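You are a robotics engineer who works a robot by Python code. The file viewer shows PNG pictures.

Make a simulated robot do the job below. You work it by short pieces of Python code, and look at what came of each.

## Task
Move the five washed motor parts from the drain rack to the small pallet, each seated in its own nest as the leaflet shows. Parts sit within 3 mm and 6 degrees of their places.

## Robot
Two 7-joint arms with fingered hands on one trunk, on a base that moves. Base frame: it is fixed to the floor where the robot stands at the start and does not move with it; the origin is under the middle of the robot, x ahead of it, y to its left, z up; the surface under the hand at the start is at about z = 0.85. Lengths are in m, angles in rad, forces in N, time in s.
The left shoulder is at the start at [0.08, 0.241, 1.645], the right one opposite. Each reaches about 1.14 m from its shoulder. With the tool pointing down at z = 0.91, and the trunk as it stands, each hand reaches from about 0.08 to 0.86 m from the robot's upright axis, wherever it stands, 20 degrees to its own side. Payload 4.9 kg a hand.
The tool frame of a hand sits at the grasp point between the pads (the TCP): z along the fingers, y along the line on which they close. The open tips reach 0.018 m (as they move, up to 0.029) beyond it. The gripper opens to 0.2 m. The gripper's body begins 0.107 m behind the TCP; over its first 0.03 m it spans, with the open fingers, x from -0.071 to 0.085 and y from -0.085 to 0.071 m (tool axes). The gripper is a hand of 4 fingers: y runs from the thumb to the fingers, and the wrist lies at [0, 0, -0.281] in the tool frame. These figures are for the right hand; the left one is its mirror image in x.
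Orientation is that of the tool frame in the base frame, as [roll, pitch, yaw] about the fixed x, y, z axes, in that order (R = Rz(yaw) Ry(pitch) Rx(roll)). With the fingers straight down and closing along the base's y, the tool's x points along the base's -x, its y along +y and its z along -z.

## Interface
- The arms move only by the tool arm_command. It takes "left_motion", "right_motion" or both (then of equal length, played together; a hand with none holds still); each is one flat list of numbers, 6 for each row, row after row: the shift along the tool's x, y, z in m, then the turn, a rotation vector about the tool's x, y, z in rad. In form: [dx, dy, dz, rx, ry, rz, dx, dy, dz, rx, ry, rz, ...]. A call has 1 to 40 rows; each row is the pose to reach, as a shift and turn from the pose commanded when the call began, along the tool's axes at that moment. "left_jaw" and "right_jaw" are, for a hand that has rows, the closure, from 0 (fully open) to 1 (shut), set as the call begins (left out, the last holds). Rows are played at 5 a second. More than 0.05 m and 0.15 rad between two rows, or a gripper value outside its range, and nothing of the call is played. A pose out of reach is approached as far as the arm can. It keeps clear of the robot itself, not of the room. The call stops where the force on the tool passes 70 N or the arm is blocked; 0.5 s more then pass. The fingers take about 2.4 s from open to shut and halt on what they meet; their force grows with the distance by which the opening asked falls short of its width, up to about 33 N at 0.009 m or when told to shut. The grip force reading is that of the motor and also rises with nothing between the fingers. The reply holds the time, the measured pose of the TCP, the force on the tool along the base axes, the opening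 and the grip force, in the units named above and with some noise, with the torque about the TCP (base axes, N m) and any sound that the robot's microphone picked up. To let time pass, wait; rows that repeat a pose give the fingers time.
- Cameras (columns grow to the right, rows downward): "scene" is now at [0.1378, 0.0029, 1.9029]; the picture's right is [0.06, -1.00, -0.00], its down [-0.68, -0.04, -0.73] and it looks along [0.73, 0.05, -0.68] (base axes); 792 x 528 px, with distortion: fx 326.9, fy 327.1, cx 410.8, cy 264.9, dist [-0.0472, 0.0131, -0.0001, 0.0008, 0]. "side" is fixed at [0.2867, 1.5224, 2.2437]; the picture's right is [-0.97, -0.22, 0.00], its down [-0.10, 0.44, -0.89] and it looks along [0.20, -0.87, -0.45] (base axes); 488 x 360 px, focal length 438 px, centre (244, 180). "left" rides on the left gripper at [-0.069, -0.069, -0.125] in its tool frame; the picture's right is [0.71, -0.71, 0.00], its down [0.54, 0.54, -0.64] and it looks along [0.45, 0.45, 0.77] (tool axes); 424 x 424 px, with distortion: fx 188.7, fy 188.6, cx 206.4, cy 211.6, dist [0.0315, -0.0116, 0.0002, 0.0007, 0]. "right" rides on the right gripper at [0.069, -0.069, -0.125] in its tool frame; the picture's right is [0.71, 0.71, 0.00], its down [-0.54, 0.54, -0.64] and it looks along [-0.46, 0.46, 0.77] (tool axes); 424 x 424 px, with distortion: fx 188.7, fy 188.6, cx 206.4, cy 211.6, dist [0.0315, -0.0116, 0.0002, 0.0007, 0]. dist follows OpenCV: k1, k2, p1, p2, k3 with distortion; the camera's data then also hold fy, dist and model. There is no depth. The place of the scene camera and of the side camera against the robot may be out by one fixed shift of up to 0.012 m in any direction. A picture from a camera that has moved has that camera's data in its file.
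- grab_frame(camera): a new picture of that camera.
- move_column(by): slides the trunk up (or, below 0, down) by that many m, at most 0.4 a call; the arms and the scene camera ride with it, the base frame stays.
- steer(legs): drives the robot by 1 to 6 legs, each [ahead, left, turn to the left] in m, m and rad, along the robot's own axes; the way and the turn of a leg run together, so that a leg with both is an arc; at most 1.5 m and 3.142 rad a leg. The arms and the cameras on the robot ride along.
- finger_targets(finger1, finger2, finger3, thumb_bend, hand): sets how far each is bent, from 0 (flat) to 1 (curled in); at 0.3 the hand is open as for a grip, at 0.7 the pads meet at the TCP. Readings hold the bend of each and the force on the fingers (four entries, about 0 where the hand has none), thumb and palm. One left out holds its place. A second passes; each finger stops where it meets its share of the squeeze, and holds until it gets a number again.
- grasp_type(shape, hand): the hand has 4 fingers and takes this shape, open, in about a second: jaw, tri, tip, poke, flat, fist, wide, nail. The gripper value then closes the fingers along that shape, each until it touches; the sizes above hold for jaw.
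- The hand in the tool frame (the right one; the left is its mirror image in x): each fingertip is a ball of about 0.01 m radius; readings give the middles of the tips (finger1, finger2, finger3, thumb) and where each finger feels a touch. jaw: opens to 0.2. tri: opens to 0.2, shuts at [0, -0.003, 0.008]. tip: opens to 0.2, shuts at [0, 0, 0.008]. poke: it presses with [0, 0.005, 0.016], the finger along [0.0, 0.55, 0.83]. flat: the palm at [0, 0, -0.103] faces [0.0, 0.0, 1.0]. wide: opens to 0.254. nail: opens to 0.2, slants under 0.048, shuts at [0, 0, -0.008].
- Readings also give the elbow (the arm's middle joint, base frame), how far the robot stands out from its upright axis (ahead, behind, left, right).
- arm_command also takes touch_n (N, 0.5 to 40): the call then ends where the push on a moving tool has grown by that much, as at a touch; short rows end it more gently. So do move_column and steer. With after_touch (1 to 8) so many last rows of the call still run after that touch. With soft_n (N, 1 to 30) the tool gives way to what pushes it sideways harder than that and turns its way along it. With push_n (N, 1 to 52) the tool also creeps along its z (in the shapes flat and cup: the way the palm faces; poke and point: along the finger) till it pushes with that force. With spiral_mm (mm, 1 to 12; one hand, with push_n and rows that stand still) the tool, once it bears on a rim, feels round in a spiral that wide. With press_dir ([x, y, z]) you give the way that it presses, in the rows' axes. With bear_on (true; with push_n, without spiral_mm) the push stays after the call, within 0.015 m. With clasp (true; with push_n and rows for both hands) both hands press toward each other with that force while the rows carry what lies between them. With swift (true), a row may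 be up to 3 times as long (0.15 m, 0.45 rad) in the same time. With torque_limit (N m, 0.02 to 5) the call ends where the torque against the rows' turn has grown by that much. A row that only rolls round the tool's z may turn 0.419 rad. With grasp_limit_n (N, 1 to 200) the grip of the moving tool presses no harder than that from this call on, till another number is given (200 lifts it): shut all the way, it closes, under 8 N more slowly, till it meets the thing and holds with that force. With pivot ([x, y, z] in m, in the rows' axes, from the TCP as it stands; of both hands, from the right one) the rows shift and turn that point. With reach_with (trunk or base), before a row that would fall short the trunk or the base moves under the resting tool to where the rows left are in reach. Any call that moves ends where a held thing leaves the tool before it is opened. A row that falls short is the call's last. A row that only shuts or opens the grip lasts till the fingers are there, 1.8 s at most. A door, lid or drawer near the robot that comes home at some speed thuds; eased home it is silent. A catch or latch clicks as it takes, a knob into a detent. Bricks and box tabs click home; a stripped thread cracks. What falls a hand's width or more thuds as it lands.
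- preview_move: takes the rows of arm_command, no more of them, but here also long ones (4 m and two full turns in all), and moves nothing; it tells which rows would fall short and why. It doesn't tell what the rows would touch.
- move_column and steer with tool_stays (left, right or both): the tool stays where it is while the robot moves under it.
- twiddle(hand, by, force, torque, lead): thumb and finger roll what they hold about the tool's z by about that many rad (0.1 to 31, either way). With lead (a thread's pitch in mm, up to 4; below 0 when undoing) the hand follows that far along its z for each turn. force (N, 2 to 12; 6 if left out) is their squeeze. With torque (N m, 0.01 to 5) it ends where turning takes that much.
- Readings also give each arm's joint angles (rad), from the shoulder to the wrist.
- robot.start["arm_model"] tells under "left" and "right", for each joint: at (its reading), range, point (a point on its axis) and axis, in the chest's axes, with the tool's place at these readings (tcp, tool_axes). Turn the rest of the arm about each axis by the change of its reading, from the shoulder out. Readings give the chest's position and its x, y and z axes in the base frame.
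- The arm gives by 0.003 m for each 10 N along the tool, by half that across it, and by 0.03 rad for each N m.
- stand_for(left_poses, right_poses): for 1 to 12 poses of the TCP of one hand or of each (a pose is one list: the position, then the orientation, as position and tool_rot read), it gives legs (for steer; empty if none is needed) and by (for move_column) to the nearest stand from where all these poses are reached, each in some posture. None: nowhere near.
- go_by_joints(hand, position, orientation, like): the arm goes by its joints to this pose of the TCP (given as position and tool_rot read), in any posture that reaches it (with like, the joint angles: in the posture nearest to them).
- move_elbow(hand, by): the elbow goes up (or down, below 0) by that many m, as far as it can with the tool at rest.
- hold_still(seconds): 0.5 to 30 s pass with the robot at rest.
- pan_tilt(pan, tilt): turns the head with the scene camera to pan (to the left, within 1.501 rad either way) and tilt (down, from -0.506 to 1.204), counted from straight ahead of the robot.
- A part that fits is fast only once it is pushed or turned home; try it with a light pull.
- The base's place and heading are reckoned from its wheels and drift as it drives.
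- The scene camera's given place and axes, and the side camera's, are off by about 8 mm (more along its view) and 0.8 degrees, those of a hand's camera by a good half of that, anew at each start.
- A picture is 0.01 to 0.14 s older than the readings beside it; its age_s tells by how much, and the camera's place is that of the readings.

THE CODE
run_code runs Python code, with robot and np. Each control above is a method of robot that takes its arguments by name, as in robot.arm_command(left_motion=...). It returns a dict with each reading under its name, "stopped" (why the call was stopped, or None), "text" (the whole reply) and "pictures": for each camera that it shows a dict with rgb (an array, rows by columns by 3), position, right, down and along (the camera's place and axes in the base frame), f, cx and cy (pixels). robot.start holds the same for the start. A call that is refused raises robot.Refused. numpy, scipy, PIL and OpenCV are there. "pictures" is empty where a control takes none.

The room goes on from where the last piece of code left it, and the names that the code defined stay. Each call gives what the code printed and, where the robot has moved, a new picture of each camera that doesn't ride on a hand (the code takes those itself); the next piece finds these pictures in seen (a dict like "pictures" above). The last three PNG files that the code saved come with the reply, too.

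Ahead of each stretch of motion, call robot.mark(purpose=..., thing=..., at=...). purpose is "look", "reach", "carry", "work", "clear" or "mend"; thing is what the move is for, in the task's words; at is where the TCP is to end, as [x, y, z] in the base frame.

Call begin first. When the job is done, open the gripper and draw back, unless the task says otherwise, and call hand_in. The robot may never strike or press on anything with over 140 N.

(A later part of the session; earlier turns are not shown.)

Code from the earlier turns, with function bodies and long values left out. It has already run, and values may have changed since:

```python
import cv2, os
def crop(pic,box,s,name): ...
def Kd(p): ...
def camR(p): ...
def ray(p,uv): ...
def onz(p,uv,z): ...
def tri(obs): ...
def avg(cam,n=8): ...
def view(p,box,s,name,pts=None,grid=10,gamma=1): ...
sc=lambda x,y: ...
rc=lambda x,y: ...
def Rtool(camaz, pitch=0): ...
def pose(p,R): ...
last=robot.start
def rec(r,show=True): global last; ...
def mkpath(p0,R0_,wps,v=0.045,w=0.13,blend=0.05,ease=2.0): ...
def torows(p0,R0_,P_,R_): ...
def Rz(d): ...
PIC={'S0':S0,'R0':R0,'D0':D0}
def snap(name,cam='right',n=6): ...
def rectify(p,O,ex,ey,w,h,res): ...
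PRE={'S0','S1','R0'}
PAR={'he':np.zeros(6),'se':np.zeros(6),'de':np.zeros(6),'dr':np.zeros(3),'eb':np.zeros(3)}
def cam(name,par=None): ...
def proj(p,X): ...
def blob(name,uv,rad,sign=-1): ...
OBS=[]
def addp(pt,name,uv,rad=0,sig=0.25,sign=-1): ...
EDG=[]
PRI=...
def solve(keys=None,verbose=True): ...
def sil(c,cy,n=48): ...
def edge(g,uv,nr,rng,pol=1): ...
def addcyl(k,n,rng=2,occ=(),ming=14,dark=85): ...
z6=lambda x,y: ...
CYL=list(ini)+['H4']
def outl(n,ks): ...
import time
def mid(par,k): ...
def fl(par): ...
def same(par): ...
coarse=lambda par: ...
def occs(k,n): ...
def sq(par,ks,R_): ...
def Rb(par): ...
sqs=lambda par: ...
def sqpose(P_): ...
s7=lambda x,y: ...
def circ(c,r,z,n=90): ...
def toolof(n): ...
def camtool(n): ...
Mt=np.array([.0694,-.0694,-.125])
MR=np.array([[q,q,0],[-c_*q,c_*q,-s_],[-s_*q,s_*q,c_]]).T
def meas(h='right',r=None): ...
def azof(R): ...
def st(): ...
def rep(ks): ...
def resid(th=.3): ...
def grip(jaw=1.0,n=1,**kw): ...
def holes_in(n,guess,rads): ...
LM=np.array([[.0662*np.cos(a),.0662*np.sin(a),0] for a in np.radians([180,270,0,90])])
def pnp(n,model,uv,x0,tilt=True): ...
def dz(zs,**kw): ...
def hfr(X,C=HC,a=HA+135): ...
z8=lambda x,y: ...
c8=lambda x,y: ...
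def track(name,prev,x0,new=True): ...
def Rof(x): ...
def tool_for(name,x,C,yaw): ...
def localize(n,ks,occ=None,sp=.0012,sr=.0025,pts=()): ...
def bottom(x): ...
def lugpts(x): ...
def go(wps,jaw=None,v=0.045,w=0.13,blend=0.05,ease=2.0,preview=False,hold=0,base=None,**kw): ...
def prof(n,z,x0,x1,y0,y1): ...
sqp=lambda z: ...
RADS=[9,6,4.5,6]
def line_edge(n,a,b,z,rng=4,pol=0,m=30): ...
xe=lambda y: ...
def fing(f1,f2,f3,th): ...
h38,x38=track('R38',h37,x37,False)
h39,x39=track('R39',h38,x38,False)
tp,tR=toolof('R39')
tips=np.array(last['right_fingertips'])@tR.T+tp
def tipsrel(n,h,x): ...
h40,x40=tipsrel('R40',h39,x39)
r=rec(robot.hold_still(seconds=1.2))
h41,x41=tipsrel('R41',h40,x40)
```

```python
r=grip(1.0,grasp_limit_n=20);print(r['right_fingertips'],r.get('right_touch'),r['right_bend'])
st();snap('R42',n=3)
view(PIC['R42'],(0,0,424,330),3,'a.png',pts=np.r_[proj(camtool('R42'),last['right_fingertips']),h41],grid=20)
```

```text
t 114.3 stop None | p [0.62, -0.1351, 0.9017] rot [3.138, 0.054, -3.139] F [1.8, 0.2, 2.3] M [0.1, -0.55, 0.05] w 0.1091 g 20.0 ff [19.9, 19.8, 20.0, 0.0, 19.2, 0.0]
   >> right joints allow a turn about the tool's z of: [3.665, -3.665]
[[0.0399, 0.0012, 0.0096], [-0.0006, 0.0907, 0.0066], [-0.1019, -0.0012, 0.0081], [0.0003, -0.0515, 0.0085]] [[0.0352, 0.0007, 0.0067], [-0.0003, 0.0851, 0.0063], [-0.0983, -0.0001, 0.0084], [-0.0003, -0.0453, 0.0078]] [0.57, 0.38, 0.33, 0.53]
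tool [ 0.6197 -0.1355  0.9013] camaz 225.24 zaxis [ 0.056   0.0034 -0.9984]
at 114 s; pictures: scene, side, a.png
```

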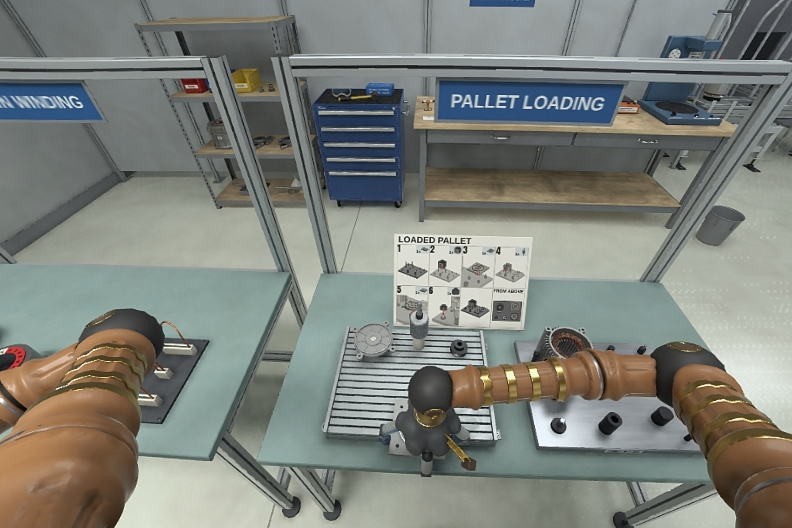

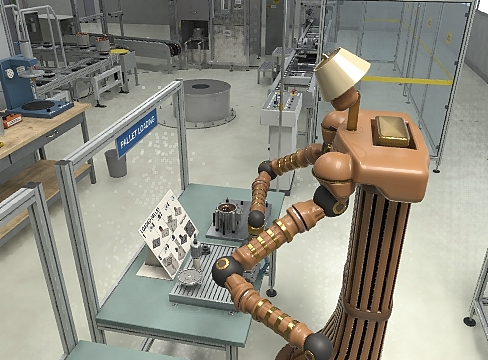

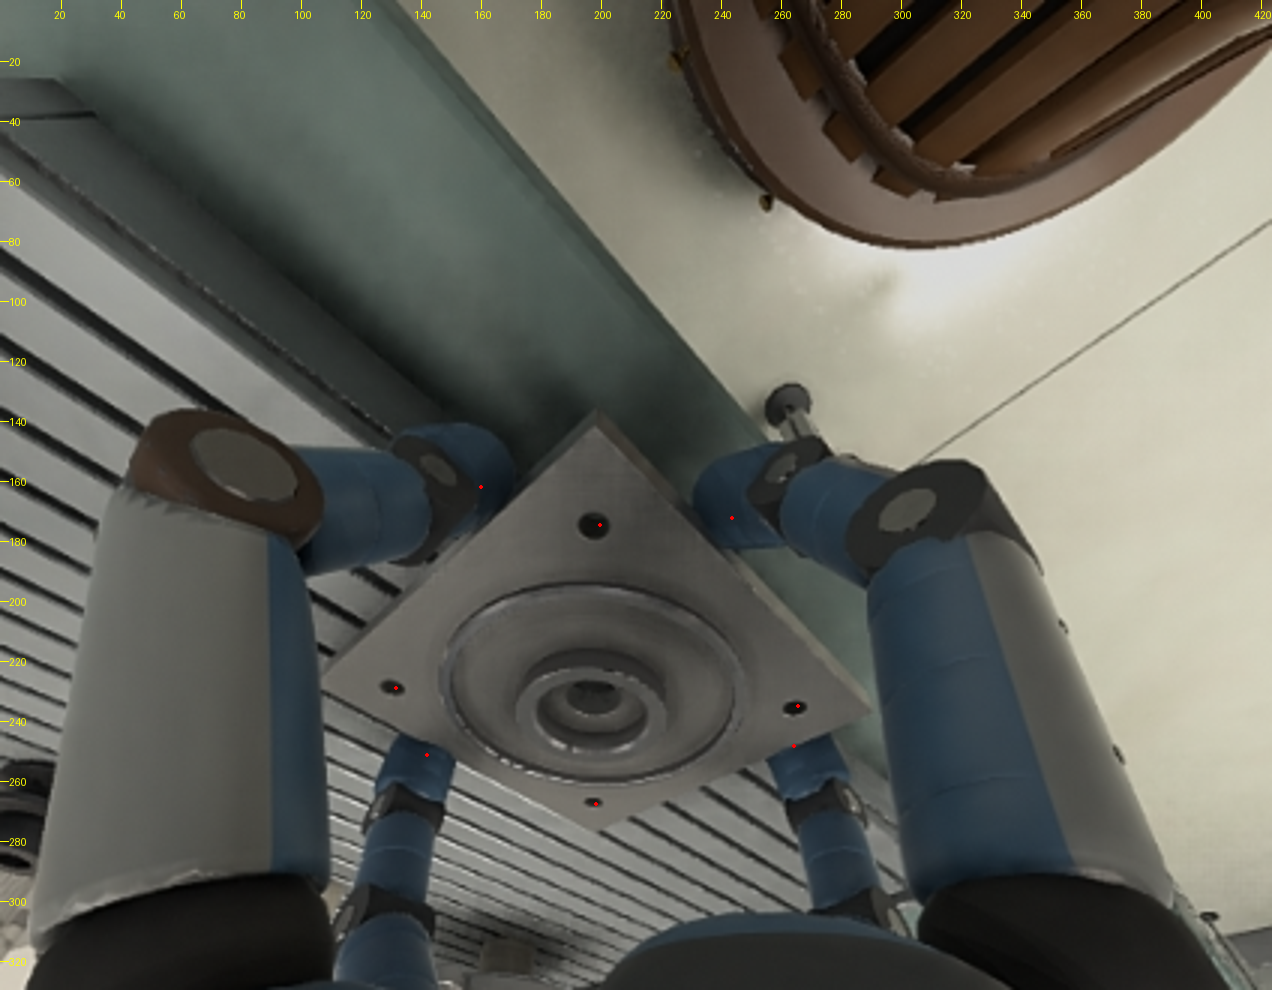

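```python
h42,x42=track('R42',h41,x41,False)
robot.mark(purpose='carry',thing='square flange',at=[0.835,-0.745,0.905])
r=dz([.002,.005,.009,.012]);print(r['right_fingertips'],r.get('right_touch'))
h43,x43=tipsrel('R43',h42,x42);print(h43-h42)
view(PIC['R43'],(0,0,424,330),3,'a.png',pts=np.r_[proj(camtool('R43'),last['right_fingertips']),h43],grid=20)
```

```text
R42 [ 0.6513 -0.117   0.8998  0.7605 -0.0065  0.0159] err 0.05 in tool [-0.0316  0.0185  0.0033]
t 115.6 stop None | p [0.6171, -0.1347, 0.9131] rot [-3.138, 0.036, -3.139] F [-0.2, 1.1, -4.4] M [-0.13, 0.15, 0.02] w 0.1094 g 20.3 ff [19.9, 19.9, 19.0, 0.0, 20.0, 0.0]
   >> right joints allow a turn about the tool's z of: [3.491, -3.665]
[[0.0399, 0.0012, 0.0096], [-0.0001, 0.0915, 0.0068], [-0.1008, -0.0011, 0.0093], [0.0003, -0.0515, 0.0085]] [[0.0353, 0.0011, 0.0064], [0.0004, 0.085, 0.0074], [-0.0957, -0.0003, 0.0071], [-0.0003, -0.0455, 0.0083]]
tool [ 0.6175 -0.1346  0.9129] camaz 225.17 zaxis [ 0.0349 -0.0021 -0.9994]
R43 [ 0.649  -0.1159  0.9103  0.7605 -0.0147  0.0426] err 0.10 in tool [-0.0314  0.0186  0.0037]
tips in plate frame [[-0.0701 -0.0192 -0.0116]
 [-0.033   0.072  -0.0046]
 [ 0.0702 -0.0178 -0.0004]
 [-0.0293 -0.0709 -0.0081]]
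[[ 0.2306  0.0084]
 [ 0.469  -0.3482]
 [ 0.198  -0.5579]
 [ 0.2776 -0.2761]]
at 116 s; pictures: scene, side, a.png
```

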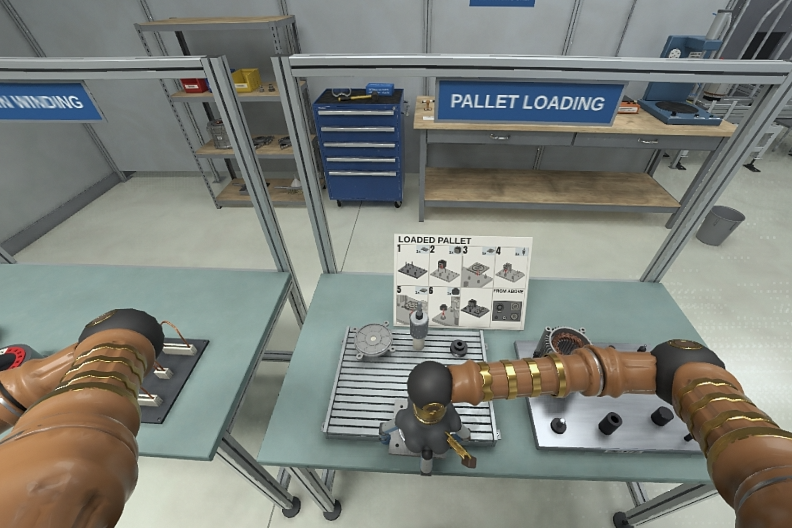

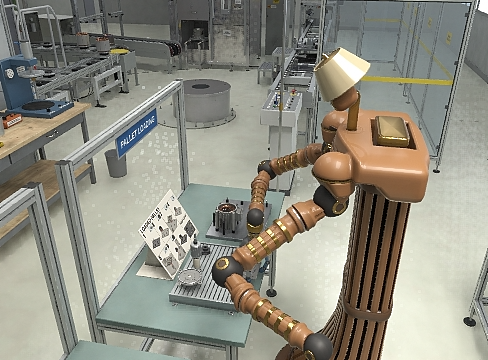

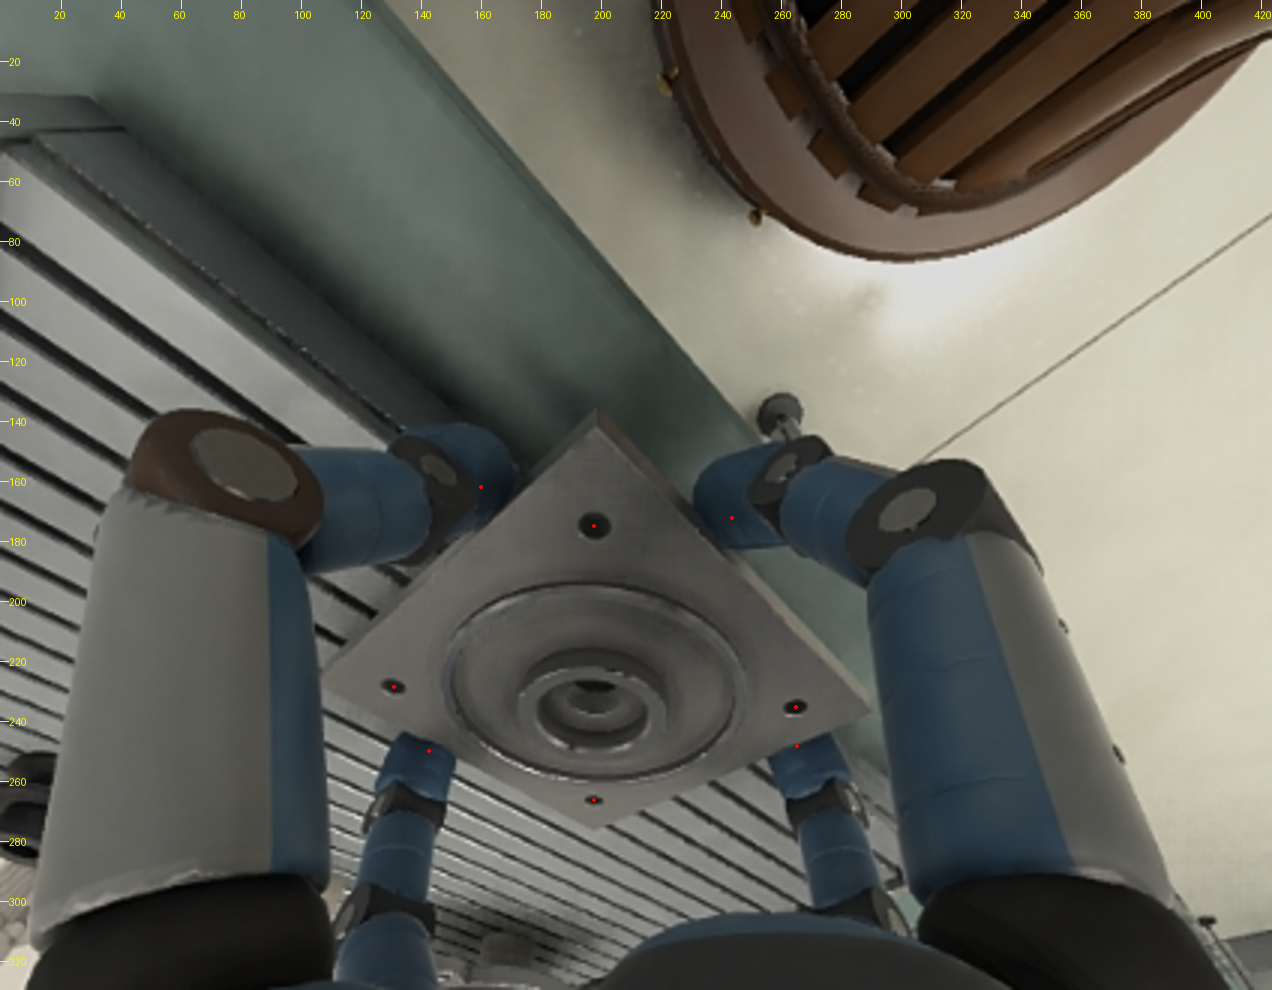

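```python
NG,na,_=sqpose([PAR[k][[0,1,4]] for k in ['G1','G2','G3','G4']]);NGA=na%90;print(NG,NGA,_)
TH=0.010
tp,tR=tool_for('R43',x43,[NG[0],NG[1],NG[2]+TH+0.026],NGA);print(tp,azof(tR),tR[:,2])
p,R=toolof('R43')
wp=[(p+[0.005,-.005,.06],R),([0.70,-0.33,1.052],tR),([tp[0],tp[1]+.01,1.056],tR),(tp,tR)]
go(wp,v=0.035,blend=0.07,ease=3.5,base=(p,R))
st();snap('R44',n=4)
h44,x44=track('R44',h43,np.r_[NG[:2],.926,np.radians(NGA),0,0],False);print(h44-h43)
view(PIC['R44'],(0,0,424,330),3,'a.png',pts=np.r_[h44,outl('R44',['G1','G2','CP','K','T3','CS'])],grid=20)
snap('S12','scene');view(PIC['S12'],(575,300,715,440),8,'b.png')
```

```text
[ 0.8654 -0.7253  0.89  ] 45.800073813418095 0.06589033443862352
[ 0.8346 -0.7453  0.927 ] 227.44941241332916 [ 0.0769  0.0155 -0.9969]
t 122.2 stop None | p [0.8365, -0.7452, 0.926] rot [3.126, 0.086, -3.102] F [-0.2, 1.5, -4.5] M [-0.11, 0.17, 0.01] w 0.109 g 20.1 ff [16.4, 18.9, 17.5, 0.0, 20.6, 0.1]
   >> right joints allow a turn about the tool's z of: [4.887, -1.571]
tool [ 0.8368 -0.7462  0.9272] camaz 227.36 zaxis [ 0.0844  0.0196 -0.9962]
R44 [ 0.8676 -0.7265  0.9264  0.7947  0.0025 -0.007 ] err 0.03 in tool [-0.0314  0.0185  0.0038]
[[ 0.1297 -0.1219]
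 [-0.2197 -0.1083]
 [-0.1161 -0.2358]
 [-0.2689  0.0823]]
at 122 s; pictures: scene, side, a.png, b.png
```

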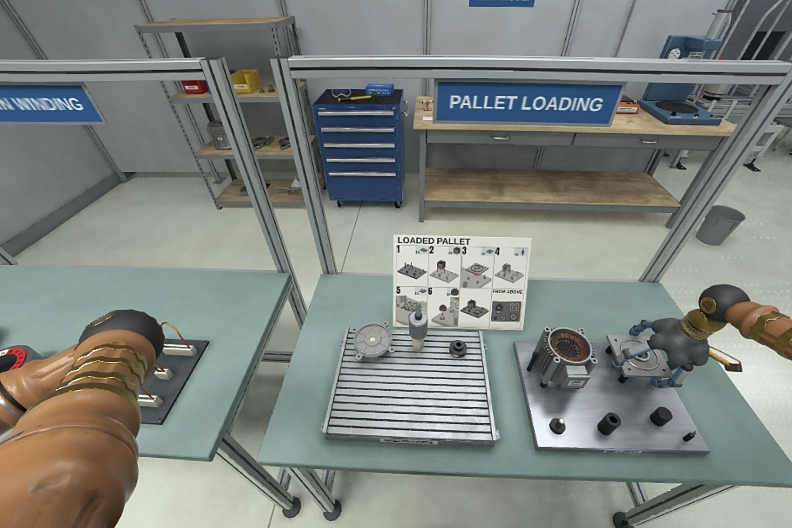

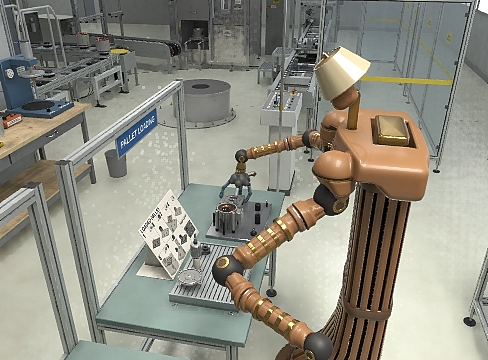

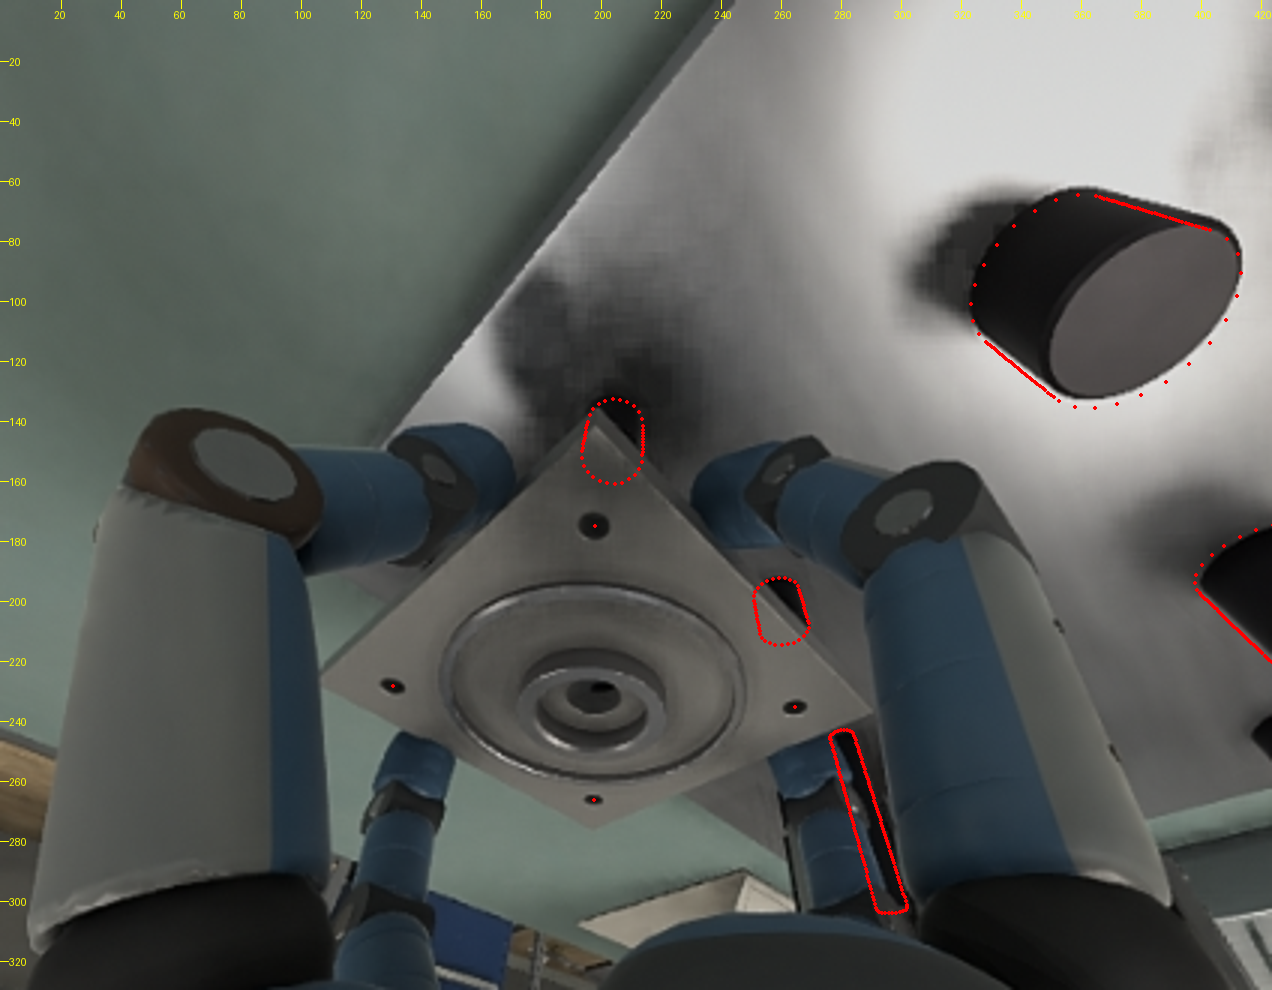

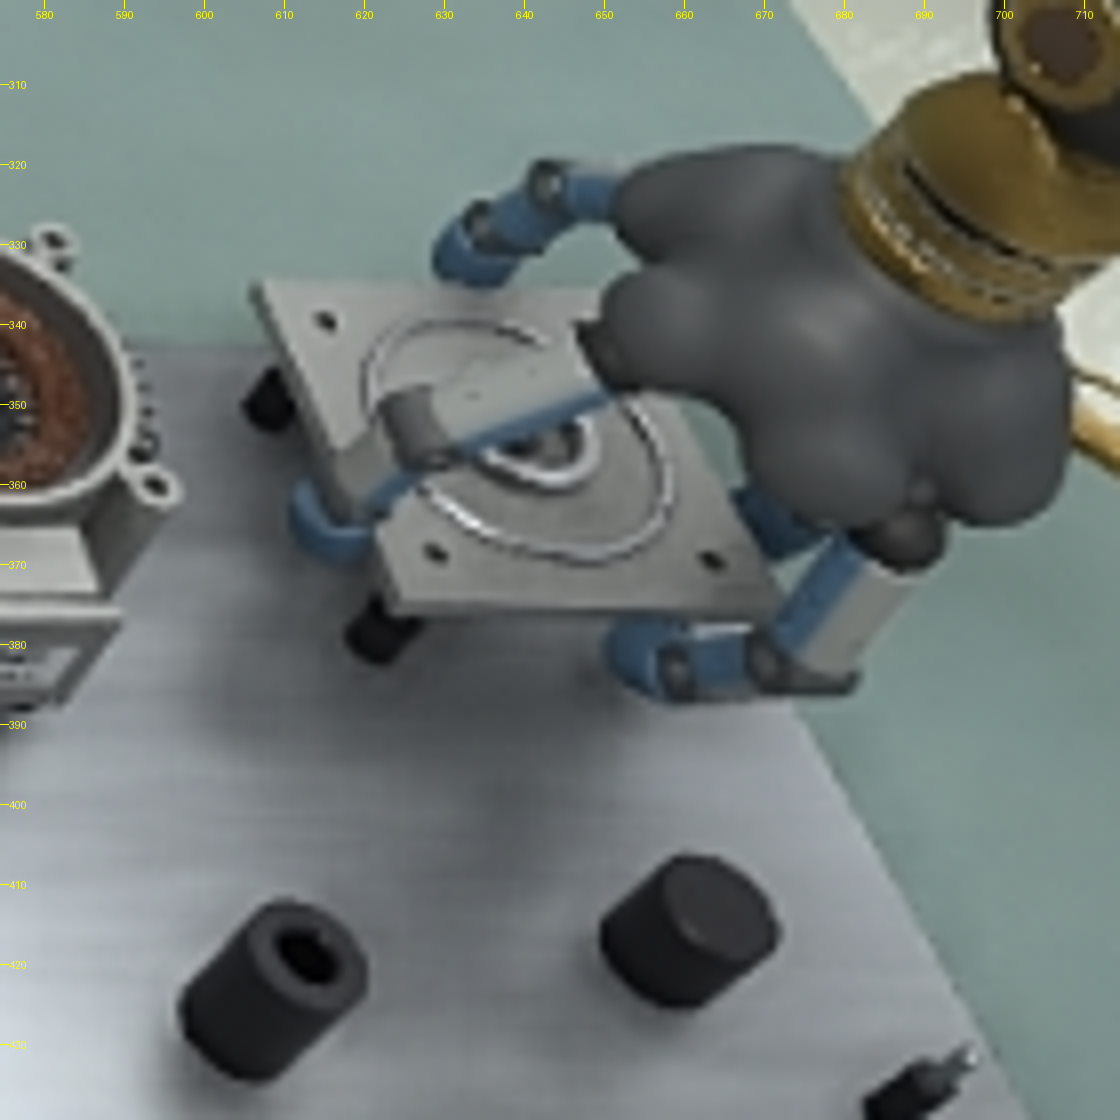

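```python
for n,p in PIC.items():
    if '_p0' in p:
        t,R=p.pop('_p0'); p.update(position=t,_R=R,right=R[:,0],down=R[:,1],along=R[:,2])
_cam0=cam
def cam(name,par=None):
    par=par or PAR; q=_cam0(name,par); k='@'+name
    if k in par:
        d=par[k]; R=cv2.Rodrigues(d[3:].copy())[0]@q['_R']; q.update(position=q['position']+d[:3],_R=R,right=R[:,0],down=R[:,1],along=R[:,2])
    return q
def toolof(n):
    p=PIC[n];R=camR(p);t=p['position']
    if '@'+n in PAR: d=PAR['@'+n];R=cv2.Rodrigues(d[3:].copy())[0]@R;t=t+d[:3]
    R=R@MR.T; return t-R@Mt,R
FAC={}   # name -> (deps, function)
MOB=[]   # (pose key, picture, model points, uv, sigma)
def camdeps(n):
    if '@'+n not in PAR: PAR['@'+n]=np.zeros(6)
    return ['@'+n,{'R':'he','S':'se','D':'de'}[n[0]]]+(['dr'] if n in PRE else [])
def groups():
    G=[]
    for k,n,uv,s in OBS: G.append(([k]+camdeps(n),lambda par,k=k,n=n,uv=uv,s=s:(proj(cam(n,par),par[k])[0]-uv)/s))
    for k,n,M,uv,s in MOB: G.append(([k]+camdeps(n),lambda par,k=k,n=n,M=M,uv=uv,s=s:(proj(cam(n,par),M@Rof(par[k]).T+par[k][:3])-uv).ravel()/s))
    def fe(par,k,n,a,t,uv,nr,s):
        x_,y_,r_,z0,z1=par[k]
        return (((proj(cam(n,par),np.c_[x_+r_*np.cos(a),y_+r_*np.sin(a),z0+(z1-z0)*t])-uv)*nr).sum(1)+par['eb']['RSD'.index(n[0])])/s
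    for e in EDG: G.append(([e[0],'eb']+camdeps(e[1]),lambda par,e=e:fe(par,*e)))
    for k,(m,s) in PRI.items(): G.append(([k],lambda par,k=k,m=m,s=s:(par[k]-m)/s))
    for k in PAR:
        if k[0]=='@': G.append(([k],lambda par,k=k:par[k]/np.array([.0009]*3+[.0022]*3)))
    return G+list(FAC.values())
def solve(keys=None,it=4):
    G=groups(); keys=keys or list(PAR); off=dict(zip(keys,np.cumsum([0]+[len(PAR[k]) for k in keys]))); N=sum(len(PAR[k]) for k in keys)
    G=[g for g in G if any(d in off for d in g[0])]
    for _ in range(it):
        H=np.eye(N)*1.;b=np.zeros(N);tot=0;cnt=0
        for deps,f in G:
            r=np.atleast_1d(f(PAR));J=[];I=[]
            for k in dict.fromkeys(deps):
                if k not in off: continue
                for j in range(len(PAR[k])):
                    old=PAR[k];v=old.copy();v[j]+=1e-6;PAR[k]=v;J.append((np.atleast_1d(f(PAR))-r)/1e-6);PAR[k]=old;I.append(off[k]+j)
            J=np.array(J).T;w=1/np.sqrt(1+(r/2)**2)
            H[np.ix_(I,I)]+=J.T@(J*w[:,None]);b[I]+=J.T@(w*r);tot+=r@r;cnt+=len(r)
        dx=-np.linalg.solve(H,b)
        for k in keys: PAR[k]=PAR[k]+dx[off[k]:off[k]+len(PAR[k])]
    global COV,OFFS
    COV=np.linalg.inv(H);OFFS=off;sd=np.sqrt(np.diag(COV));print('rms %.3f n=%d'%(np.sqrt(tot/cnt),cnt))
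    return {k:sd[off[k]:off[k]+len(PAR[k])] for k in keys}
HK=['H1','H2','H3','H4'];GK=['G1','G2','G3','G4'];LK=['L1','L2','L3','L4'];FK=['F1','F2','F3','F4']
PAR['rb']=np.array([.0661]);PAR['pyaw']=np.array([np.radians(.9)])
def sqfit(par,ks,angs,yaw):
    P_=np.array([par[k][:2] for k in ks]);a=np.radians(angs)+yaw
    return ((P_-P_.mean(0))-par['rb'][0]*np.c_[np.cos(a),np.sin(a)]).ravel()/.0001
FAC['fl']=(CYL+['zp'],fl);FAC['same']=(CYL,same)
FAC['H']=(HK+['rb','pyaw'],lambda par:sqfit(par,HK,[135,225,315,45],par['pyaw'][0]))
FAC['G']=(GK+['rb','pyaw'],lambda par:sqfit(par,GK,[135,225,315,45],par['pyaw'][0]))
FAC['L']=(LK+['rb'],lambda par:sq(par,LK,par['rb'][0]));FAC['F']=(FK+['rb'],lambda par:sq(par,FK,par['rb'][0]))
def addcyl2(k,n,rng,polys=(),occ=(),ming=10):
    addcyl(k,n,rng,occs(k,n)+list(occ),ming=ming)
    for i,e in enumerate(EDG):
        if e[0]==k and e[1]==n:
            ok=np.ones(len(e[2]),bool)
            for P_ in polys: ok&=np.array([cv2.pointPolygonTest(np.array(P_,np.float32),(float(u),float(v)),True)<-1.8 for u,v in e[4]])
            EDG[i]=(k,n)+tuple(a[ok] for a in e[2:])
    EDG[:]=[e for e in EDG if len(e[2])>3]
def hullpx(n,X): return cv2.convexHull(proj(cam(n),X).astype(np.float32)).reshape(-1,2)
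PLATE=np.array([[np.cos(a)*.0912,np.sin(a)*.0912,z] for a in np.radians([0,90,180,270]) for z in (0,-.01)])
PAR['xf']=x44.copy()
s8=lambda x,y:(575+x/8-.5,300+y/8-.5)
hs=holes_in('S12',[s8(711,560),s8(326,320),s8(436,552)],[2.5]*3)
MOB[:]=[('xf','R44',LM,h44,.15),('xf','S12',LM[[0,2,3]],hs,.2)]
t0=time.time()
for rng in (3.5,1.3):
    for n,ks in [('R19',['T3','G4','PD','H2','G1']),('R20',['G4','PD']),('R21',['G4','PD'])]:
        for k in ks: addcyl2(k,n,min(rng,2))
    pl=hullpx('R44',PLATE@Rof(PAR['xf']).T+PAR['xf'][:3])
    for k in ['CP','K','G1','G2']: addcyl2(k,'R44',rng if k=='CP' else 1.5,[pl],ming=8)
    pl=hullpx('S12',PLATE@Rof(PAR['xf']).T+PAR['xf'][:3])
    for k in ['CP','K','CS','PD','G1','G4']: addcyl2(k,'S12',1.3,[pl])
    SD=solve(it=3)
print(time.time()-t0)
rep(['he','se','rb','pyaw','xf','@R44','@S12','K','PD','CP','CS']+GK+HK)
NG=np.mean([PAR[k][[0,1,4]] for k in GK],0);NGA=45+np.degrees(PAR['pyaw'][0]);print(NG,PAR['xf'][:3]-NG,np.degrees(PAR['xf'][3])-NGA)
ee=lambda n:np.concatenate([e[4] for e in EDG if e[1]==n])
view(PIC['R44'],(170,50,424,250),5,'a.png',pts=np.r_[ee('R44'),outl('R44',['CP','G1','G2'])[::3]],gamma=.6)
```

```text
rms 0.282 n=5463
rms 0.236 n=5477
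4.92639684677124
he [ 0.0007 -0.0006 -0.0035 -0.0001  0.004  -0.0001] [1.4 2.2 2.1 1.2 1.5 1.5]
se [-0.0014  0.0068  0.0051  0.009   0.001   0.0052] [2.1 2.6 2.4 1.6 1.8 1.6]
rb [0.0661] [0.1]
pyaw [0.014] [1.9]
xf [ 0.8652 -0.7265  0.9268  0.7903 -0.0084 -0.003 ] [1.4 1.4 2.9 2.2 2.8 2.7]
@R44 [-0.0006 -0.0005 -0.     -0.0013 -0.0001 -0.0002] [0.6 0.5 0.5 1.6 1.5 1.1]
@S12 [-0.      0.     -0.0001 -0.0002  0.0002  0.0006] [0.8 0.8 0.8 1.2 1.2 1.2]
K [ 0.6804 -0.5844  0.0169  0.8717  0.9265] [1.3 1.4 0.1 2.9 2.9]
PD [ 0.6787 -0.4644  0.018   0.8718  0.8836] [1.3 1.4 0.1 2.9 2.9]
CP [ 0.7075 -0.729   0.0172  0.8718  0.9104] [1.4 1.5 0.  2.9 2.9]
CS [ 0.6616 -0.7766  0.0059  0.8717  0.8995] [1.5 1.6 0.1 2.9 3.2]
G1 [ 0.8154 -0.6809  0.0089  0.8717  0.8913] [1.3 1.3 0.1 2.9 2.9]
G2 [ 0.8168 -0.7743  0.0089  0.8717  0.8914] [1.4 1.4 0.1 2.9 2.9]
G3 [ 0.9102 -0.773   0.0089  0.8717  0.8913] [1.4 1.3 0.1 2.9 2.9]
G4 [ 0.9089 -0.6796  0.009   0.8717  0.8913] [1.3 1.3 0.  2.9 2.9]
H1 [ 0.7921 -0.456   0.009   0.8717  0.8909] [1.2 1.3 0.1 2.9 2.9]
H2 [ 0.7934 -0.5494  0.009   0.8717  0.8909] [1.3 1.3 0.1 2.9 2.9]
H3 [ 0.8869 -0.5481  0.009   0.8718  0.8909] [1.2 1.2 0.1 2.9 2.9]
H4 [ 0.8856 -0.4547  0.009   0.8718  0.8909] [1.2 1.2 0.1 2.9 2.9]
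[ 0.8628 -0.727   0.8913] [0.0024 0.0005 0.0354] -0.5174520355539727
at 122 s; pictures: a.png
```

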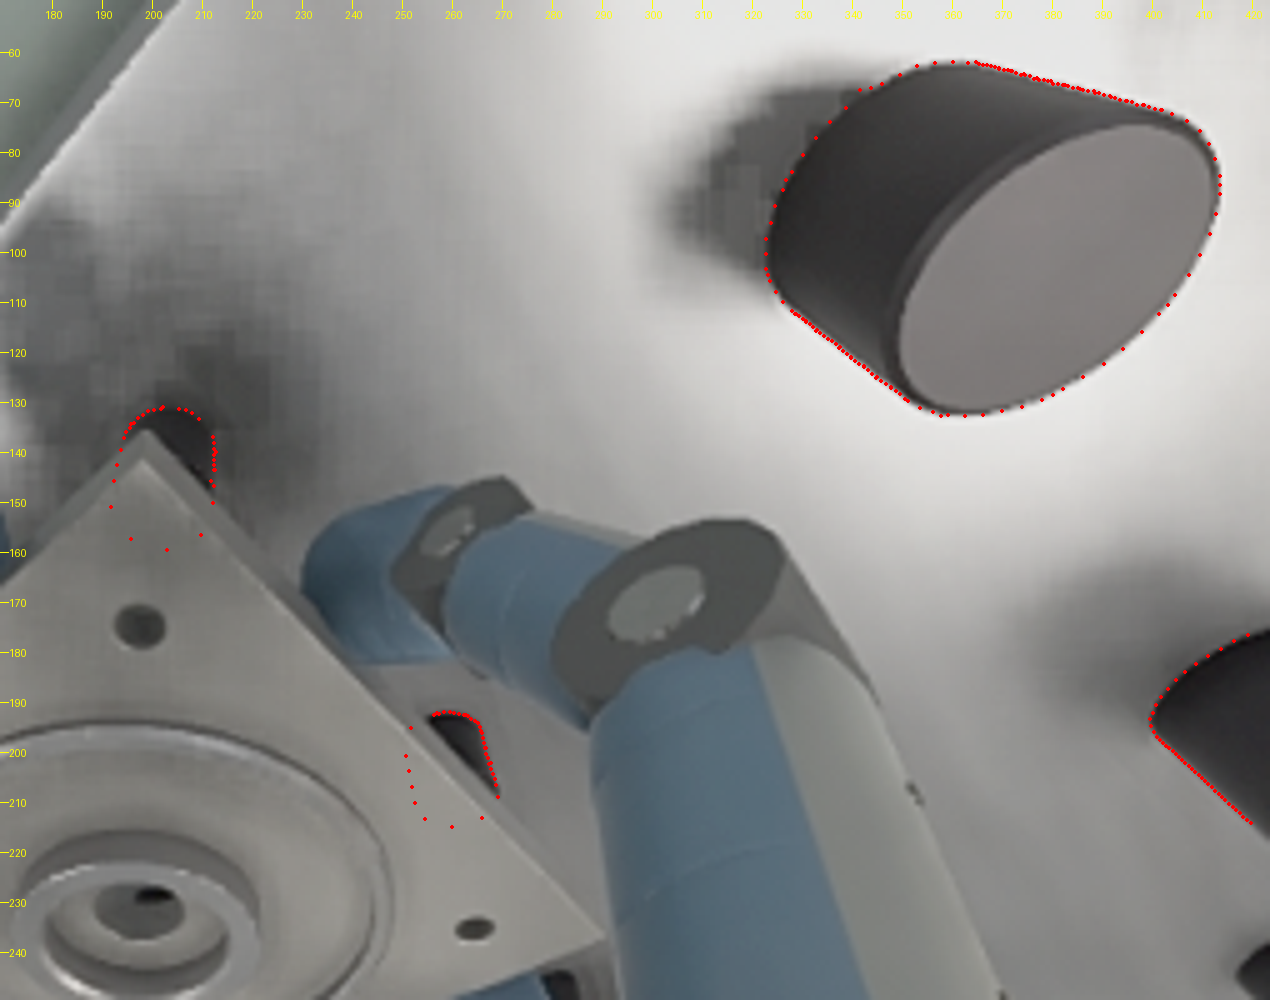

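```python
def zon(n,uv,xy):
    zs=np.linspace(.86,1.12,2601);d=np.linalg.norm(proj(cam(n),np.c_[np.full(2601,xy[0]),np.full(2601,xy[1]),zs])-uv,axis=1);return zs[d.argmin()],d.min()
print('pin tips',zon('R2',(259.6,192.3),PAR['H1'][:2]),zon('R2',(186.3,193.3),PAR['H3'][:2]),zon('S3',(626.3,373),PAR['G1'][:2]),zon('S3',(695,431.7),PAR['CS'][:2]))
xx=PAR['xf'].copy();xx[4:]*=.7
tp,tR=tool_for('R44',xx,[NG[0]+.0004,NG[1],NG[2]+TH+0.0155],NGA-.1)
go([(tp,tR)],v=.004,ease=1,base=toolof('R44'))
def meas_flange(nR,nS,h,x0):
    snap(nR,n=4);snap(nS,'scene',n=6);k='x'+nR
    h=holes_in(nR,h,RADS);PAR[k]=pnp(nR,LM,h,x0)[0];MOB.append((k,nR,LM,h,.15))
    pw=LM@Rof(PAR[k]).T+PAR[k][:3];hs=holes_in(nS,proj(cam(nS),pw[[0,2,3]]),[2.5]*3);MOB.append((k,nS,LM[[0,2,3]],hs,.2))
    for rng in (2.5,1.3):
        pl=hullpx(nR,PLATE@Rof(PAR[k]).T+PAR[k][:3])
        for c in ['CP','G1','G2']: addcyl2(c,nR,rng if c=='CP' else 1.5,[pl],ming=8)
        for c in ['CP','K','CS','PD']: addcyl2(c,nS,1.3)
        camdeps(nR);camdeps(nS);solve([k,'@'+nR,'@'+nS],3)
    print('plate-nest',PAR[k][:3]-NG,'yaw',np.degrees(PAR[k][3])-NGA,'tilt',PAR[k][4:]);return h,PAR[k]
h45,x45=meas_flange('R45','S13',h44,PAR['xf'])
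view(PIC['R45'],(170,50,424,250),5,'a.png',pts=np.r_[ee('R45'),outl('R45',['CP','G1','G2'])[::3]],gamma=.6)
```

```text
pin tips (np.float64(0.9087000000000001), np.float64(0.4704183775715133)) (np.float64(0.9097), np.float64(0.18353120562002512)) (np.float64(0.9075), np.float64(0.3737386352495184)) (np.float64(0.9148000000000001), np.float64(0.10617313551630027))
t 123.2 stop None | p [0.8348, -0.7465, 0.9164] rot [3.117, 0.086, -3.094] F [-0.6, -0.2, -4.7] M [-0.05, 0.18, 0.03] w 0.109 g 20.1 ff [16.4, 19.0, 17.5, 0.0, 20.5, 0.0]
   >> right joints allow a turn about the tool's z of: [4.887, -1.571]
rms 0.414 n=397
rms 0.375 n=396
plate-nest [0.0009 0.0008 0.0263] yaw 0.07453225069624381 tilt [ 0.0025 -0.0054]
at 123 s; pictures: scene, side, a.png
```

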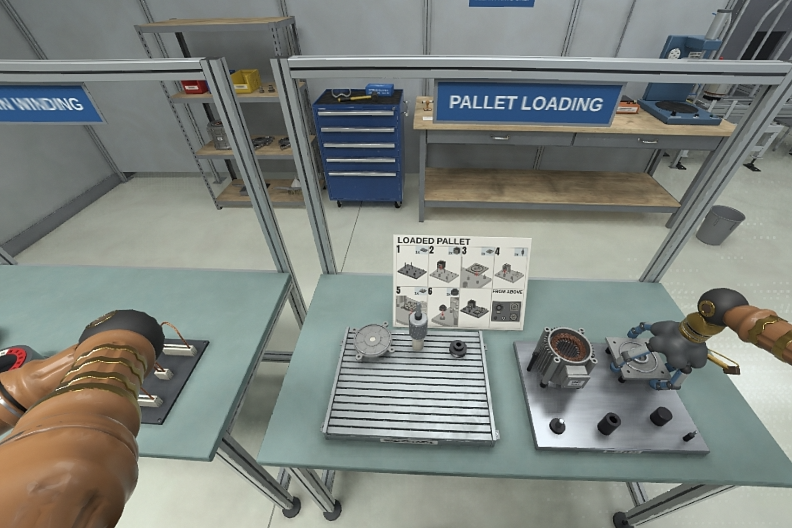

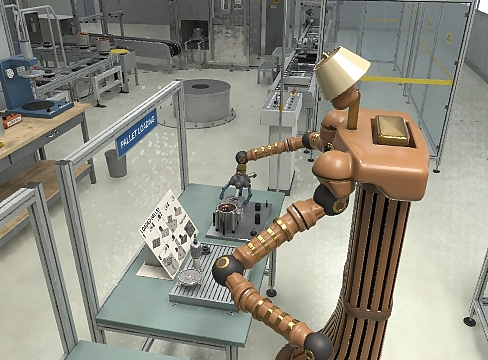

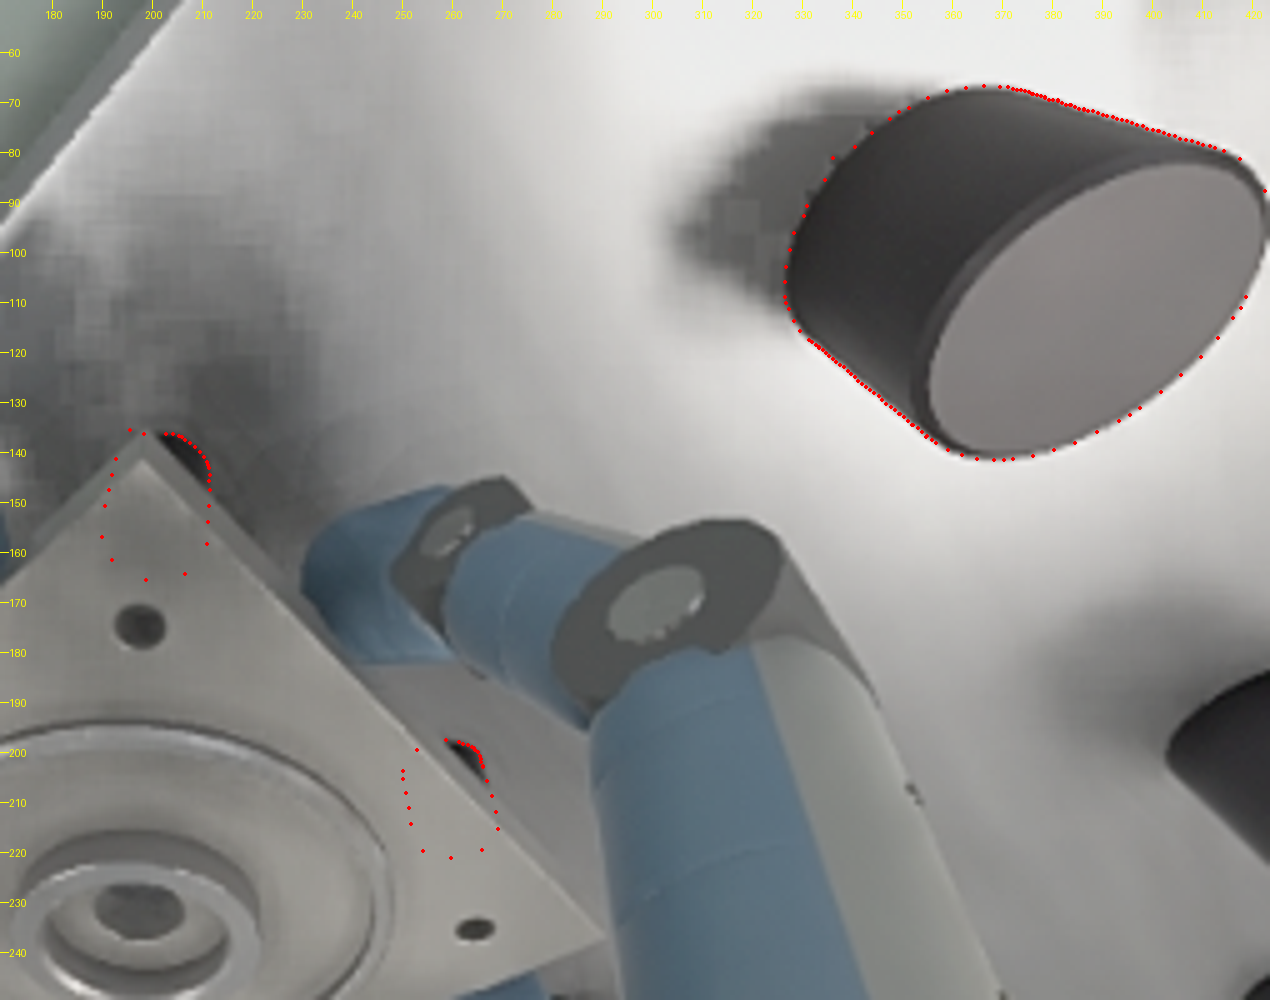

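```python
tp,tR=toolof('R45')
go([(tp+[-.0006,-.0006,-.003],tR),(tp+[-.0006,-.0006,-.021],tR)],v=.0025,ease=0,blend=.002,base=(tp,tR),touch_n=7)
print(last['right_fingertips'],last.get('right_touch'))
h46,x46=meas_flange('R46','S14',h45,x45)
view(PIC['R46'],(90,110,310,300),5,'a.png',gamma=.7);view(PIC['S14'],(590,310,700,400),11,'b.png')
```

```text
t 125.7 stop stopped in row 9 (right hand): the force on the tool changed by as much as was asked; the commanded pose now lies on the row's line, as far along as the tool got | p [0.8348, -0.7461, 0.9008] rot [3.118, 0.086, -3.093] F [-0.6, 0.5, -2.8] M [-0.02, 0.01, 0.04] w 0.1088 g 20.1 ff [17.8, 19.4, 17.7, 0.0, 21.6, 0.1]
   >> right joints allow a turn about the tool's z of: [4.887, -1.571]
   >> stopped in row 9 (right hand): the force on the tool changed by as much as was asked; the commanded pose now lies on the row's line, as far along as the tool got
[[0.0389, -0.0003, 0.0109], [-0.0001, 0.0915, 0.0068], [-0.1008, -0.0008, 0.0082], [-0.0002, -0.0525, 0.0072]] [[0.0349, 0.0, 0.0053], [0.0002, 0.0849, 0.0071], [-0.0953, -0.0012, 0.0067], [-0.0002, -0.0461, 0.0077]]
rms 0.431 n=370
rms 0.291 n=366
plate-nest [0.0003 0.0006 0.0099] yaw 0.163056757453667 tilt [-0.0014 -0.001 ]
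at 126 s; pictures: scene, side, a.png, b.png
```

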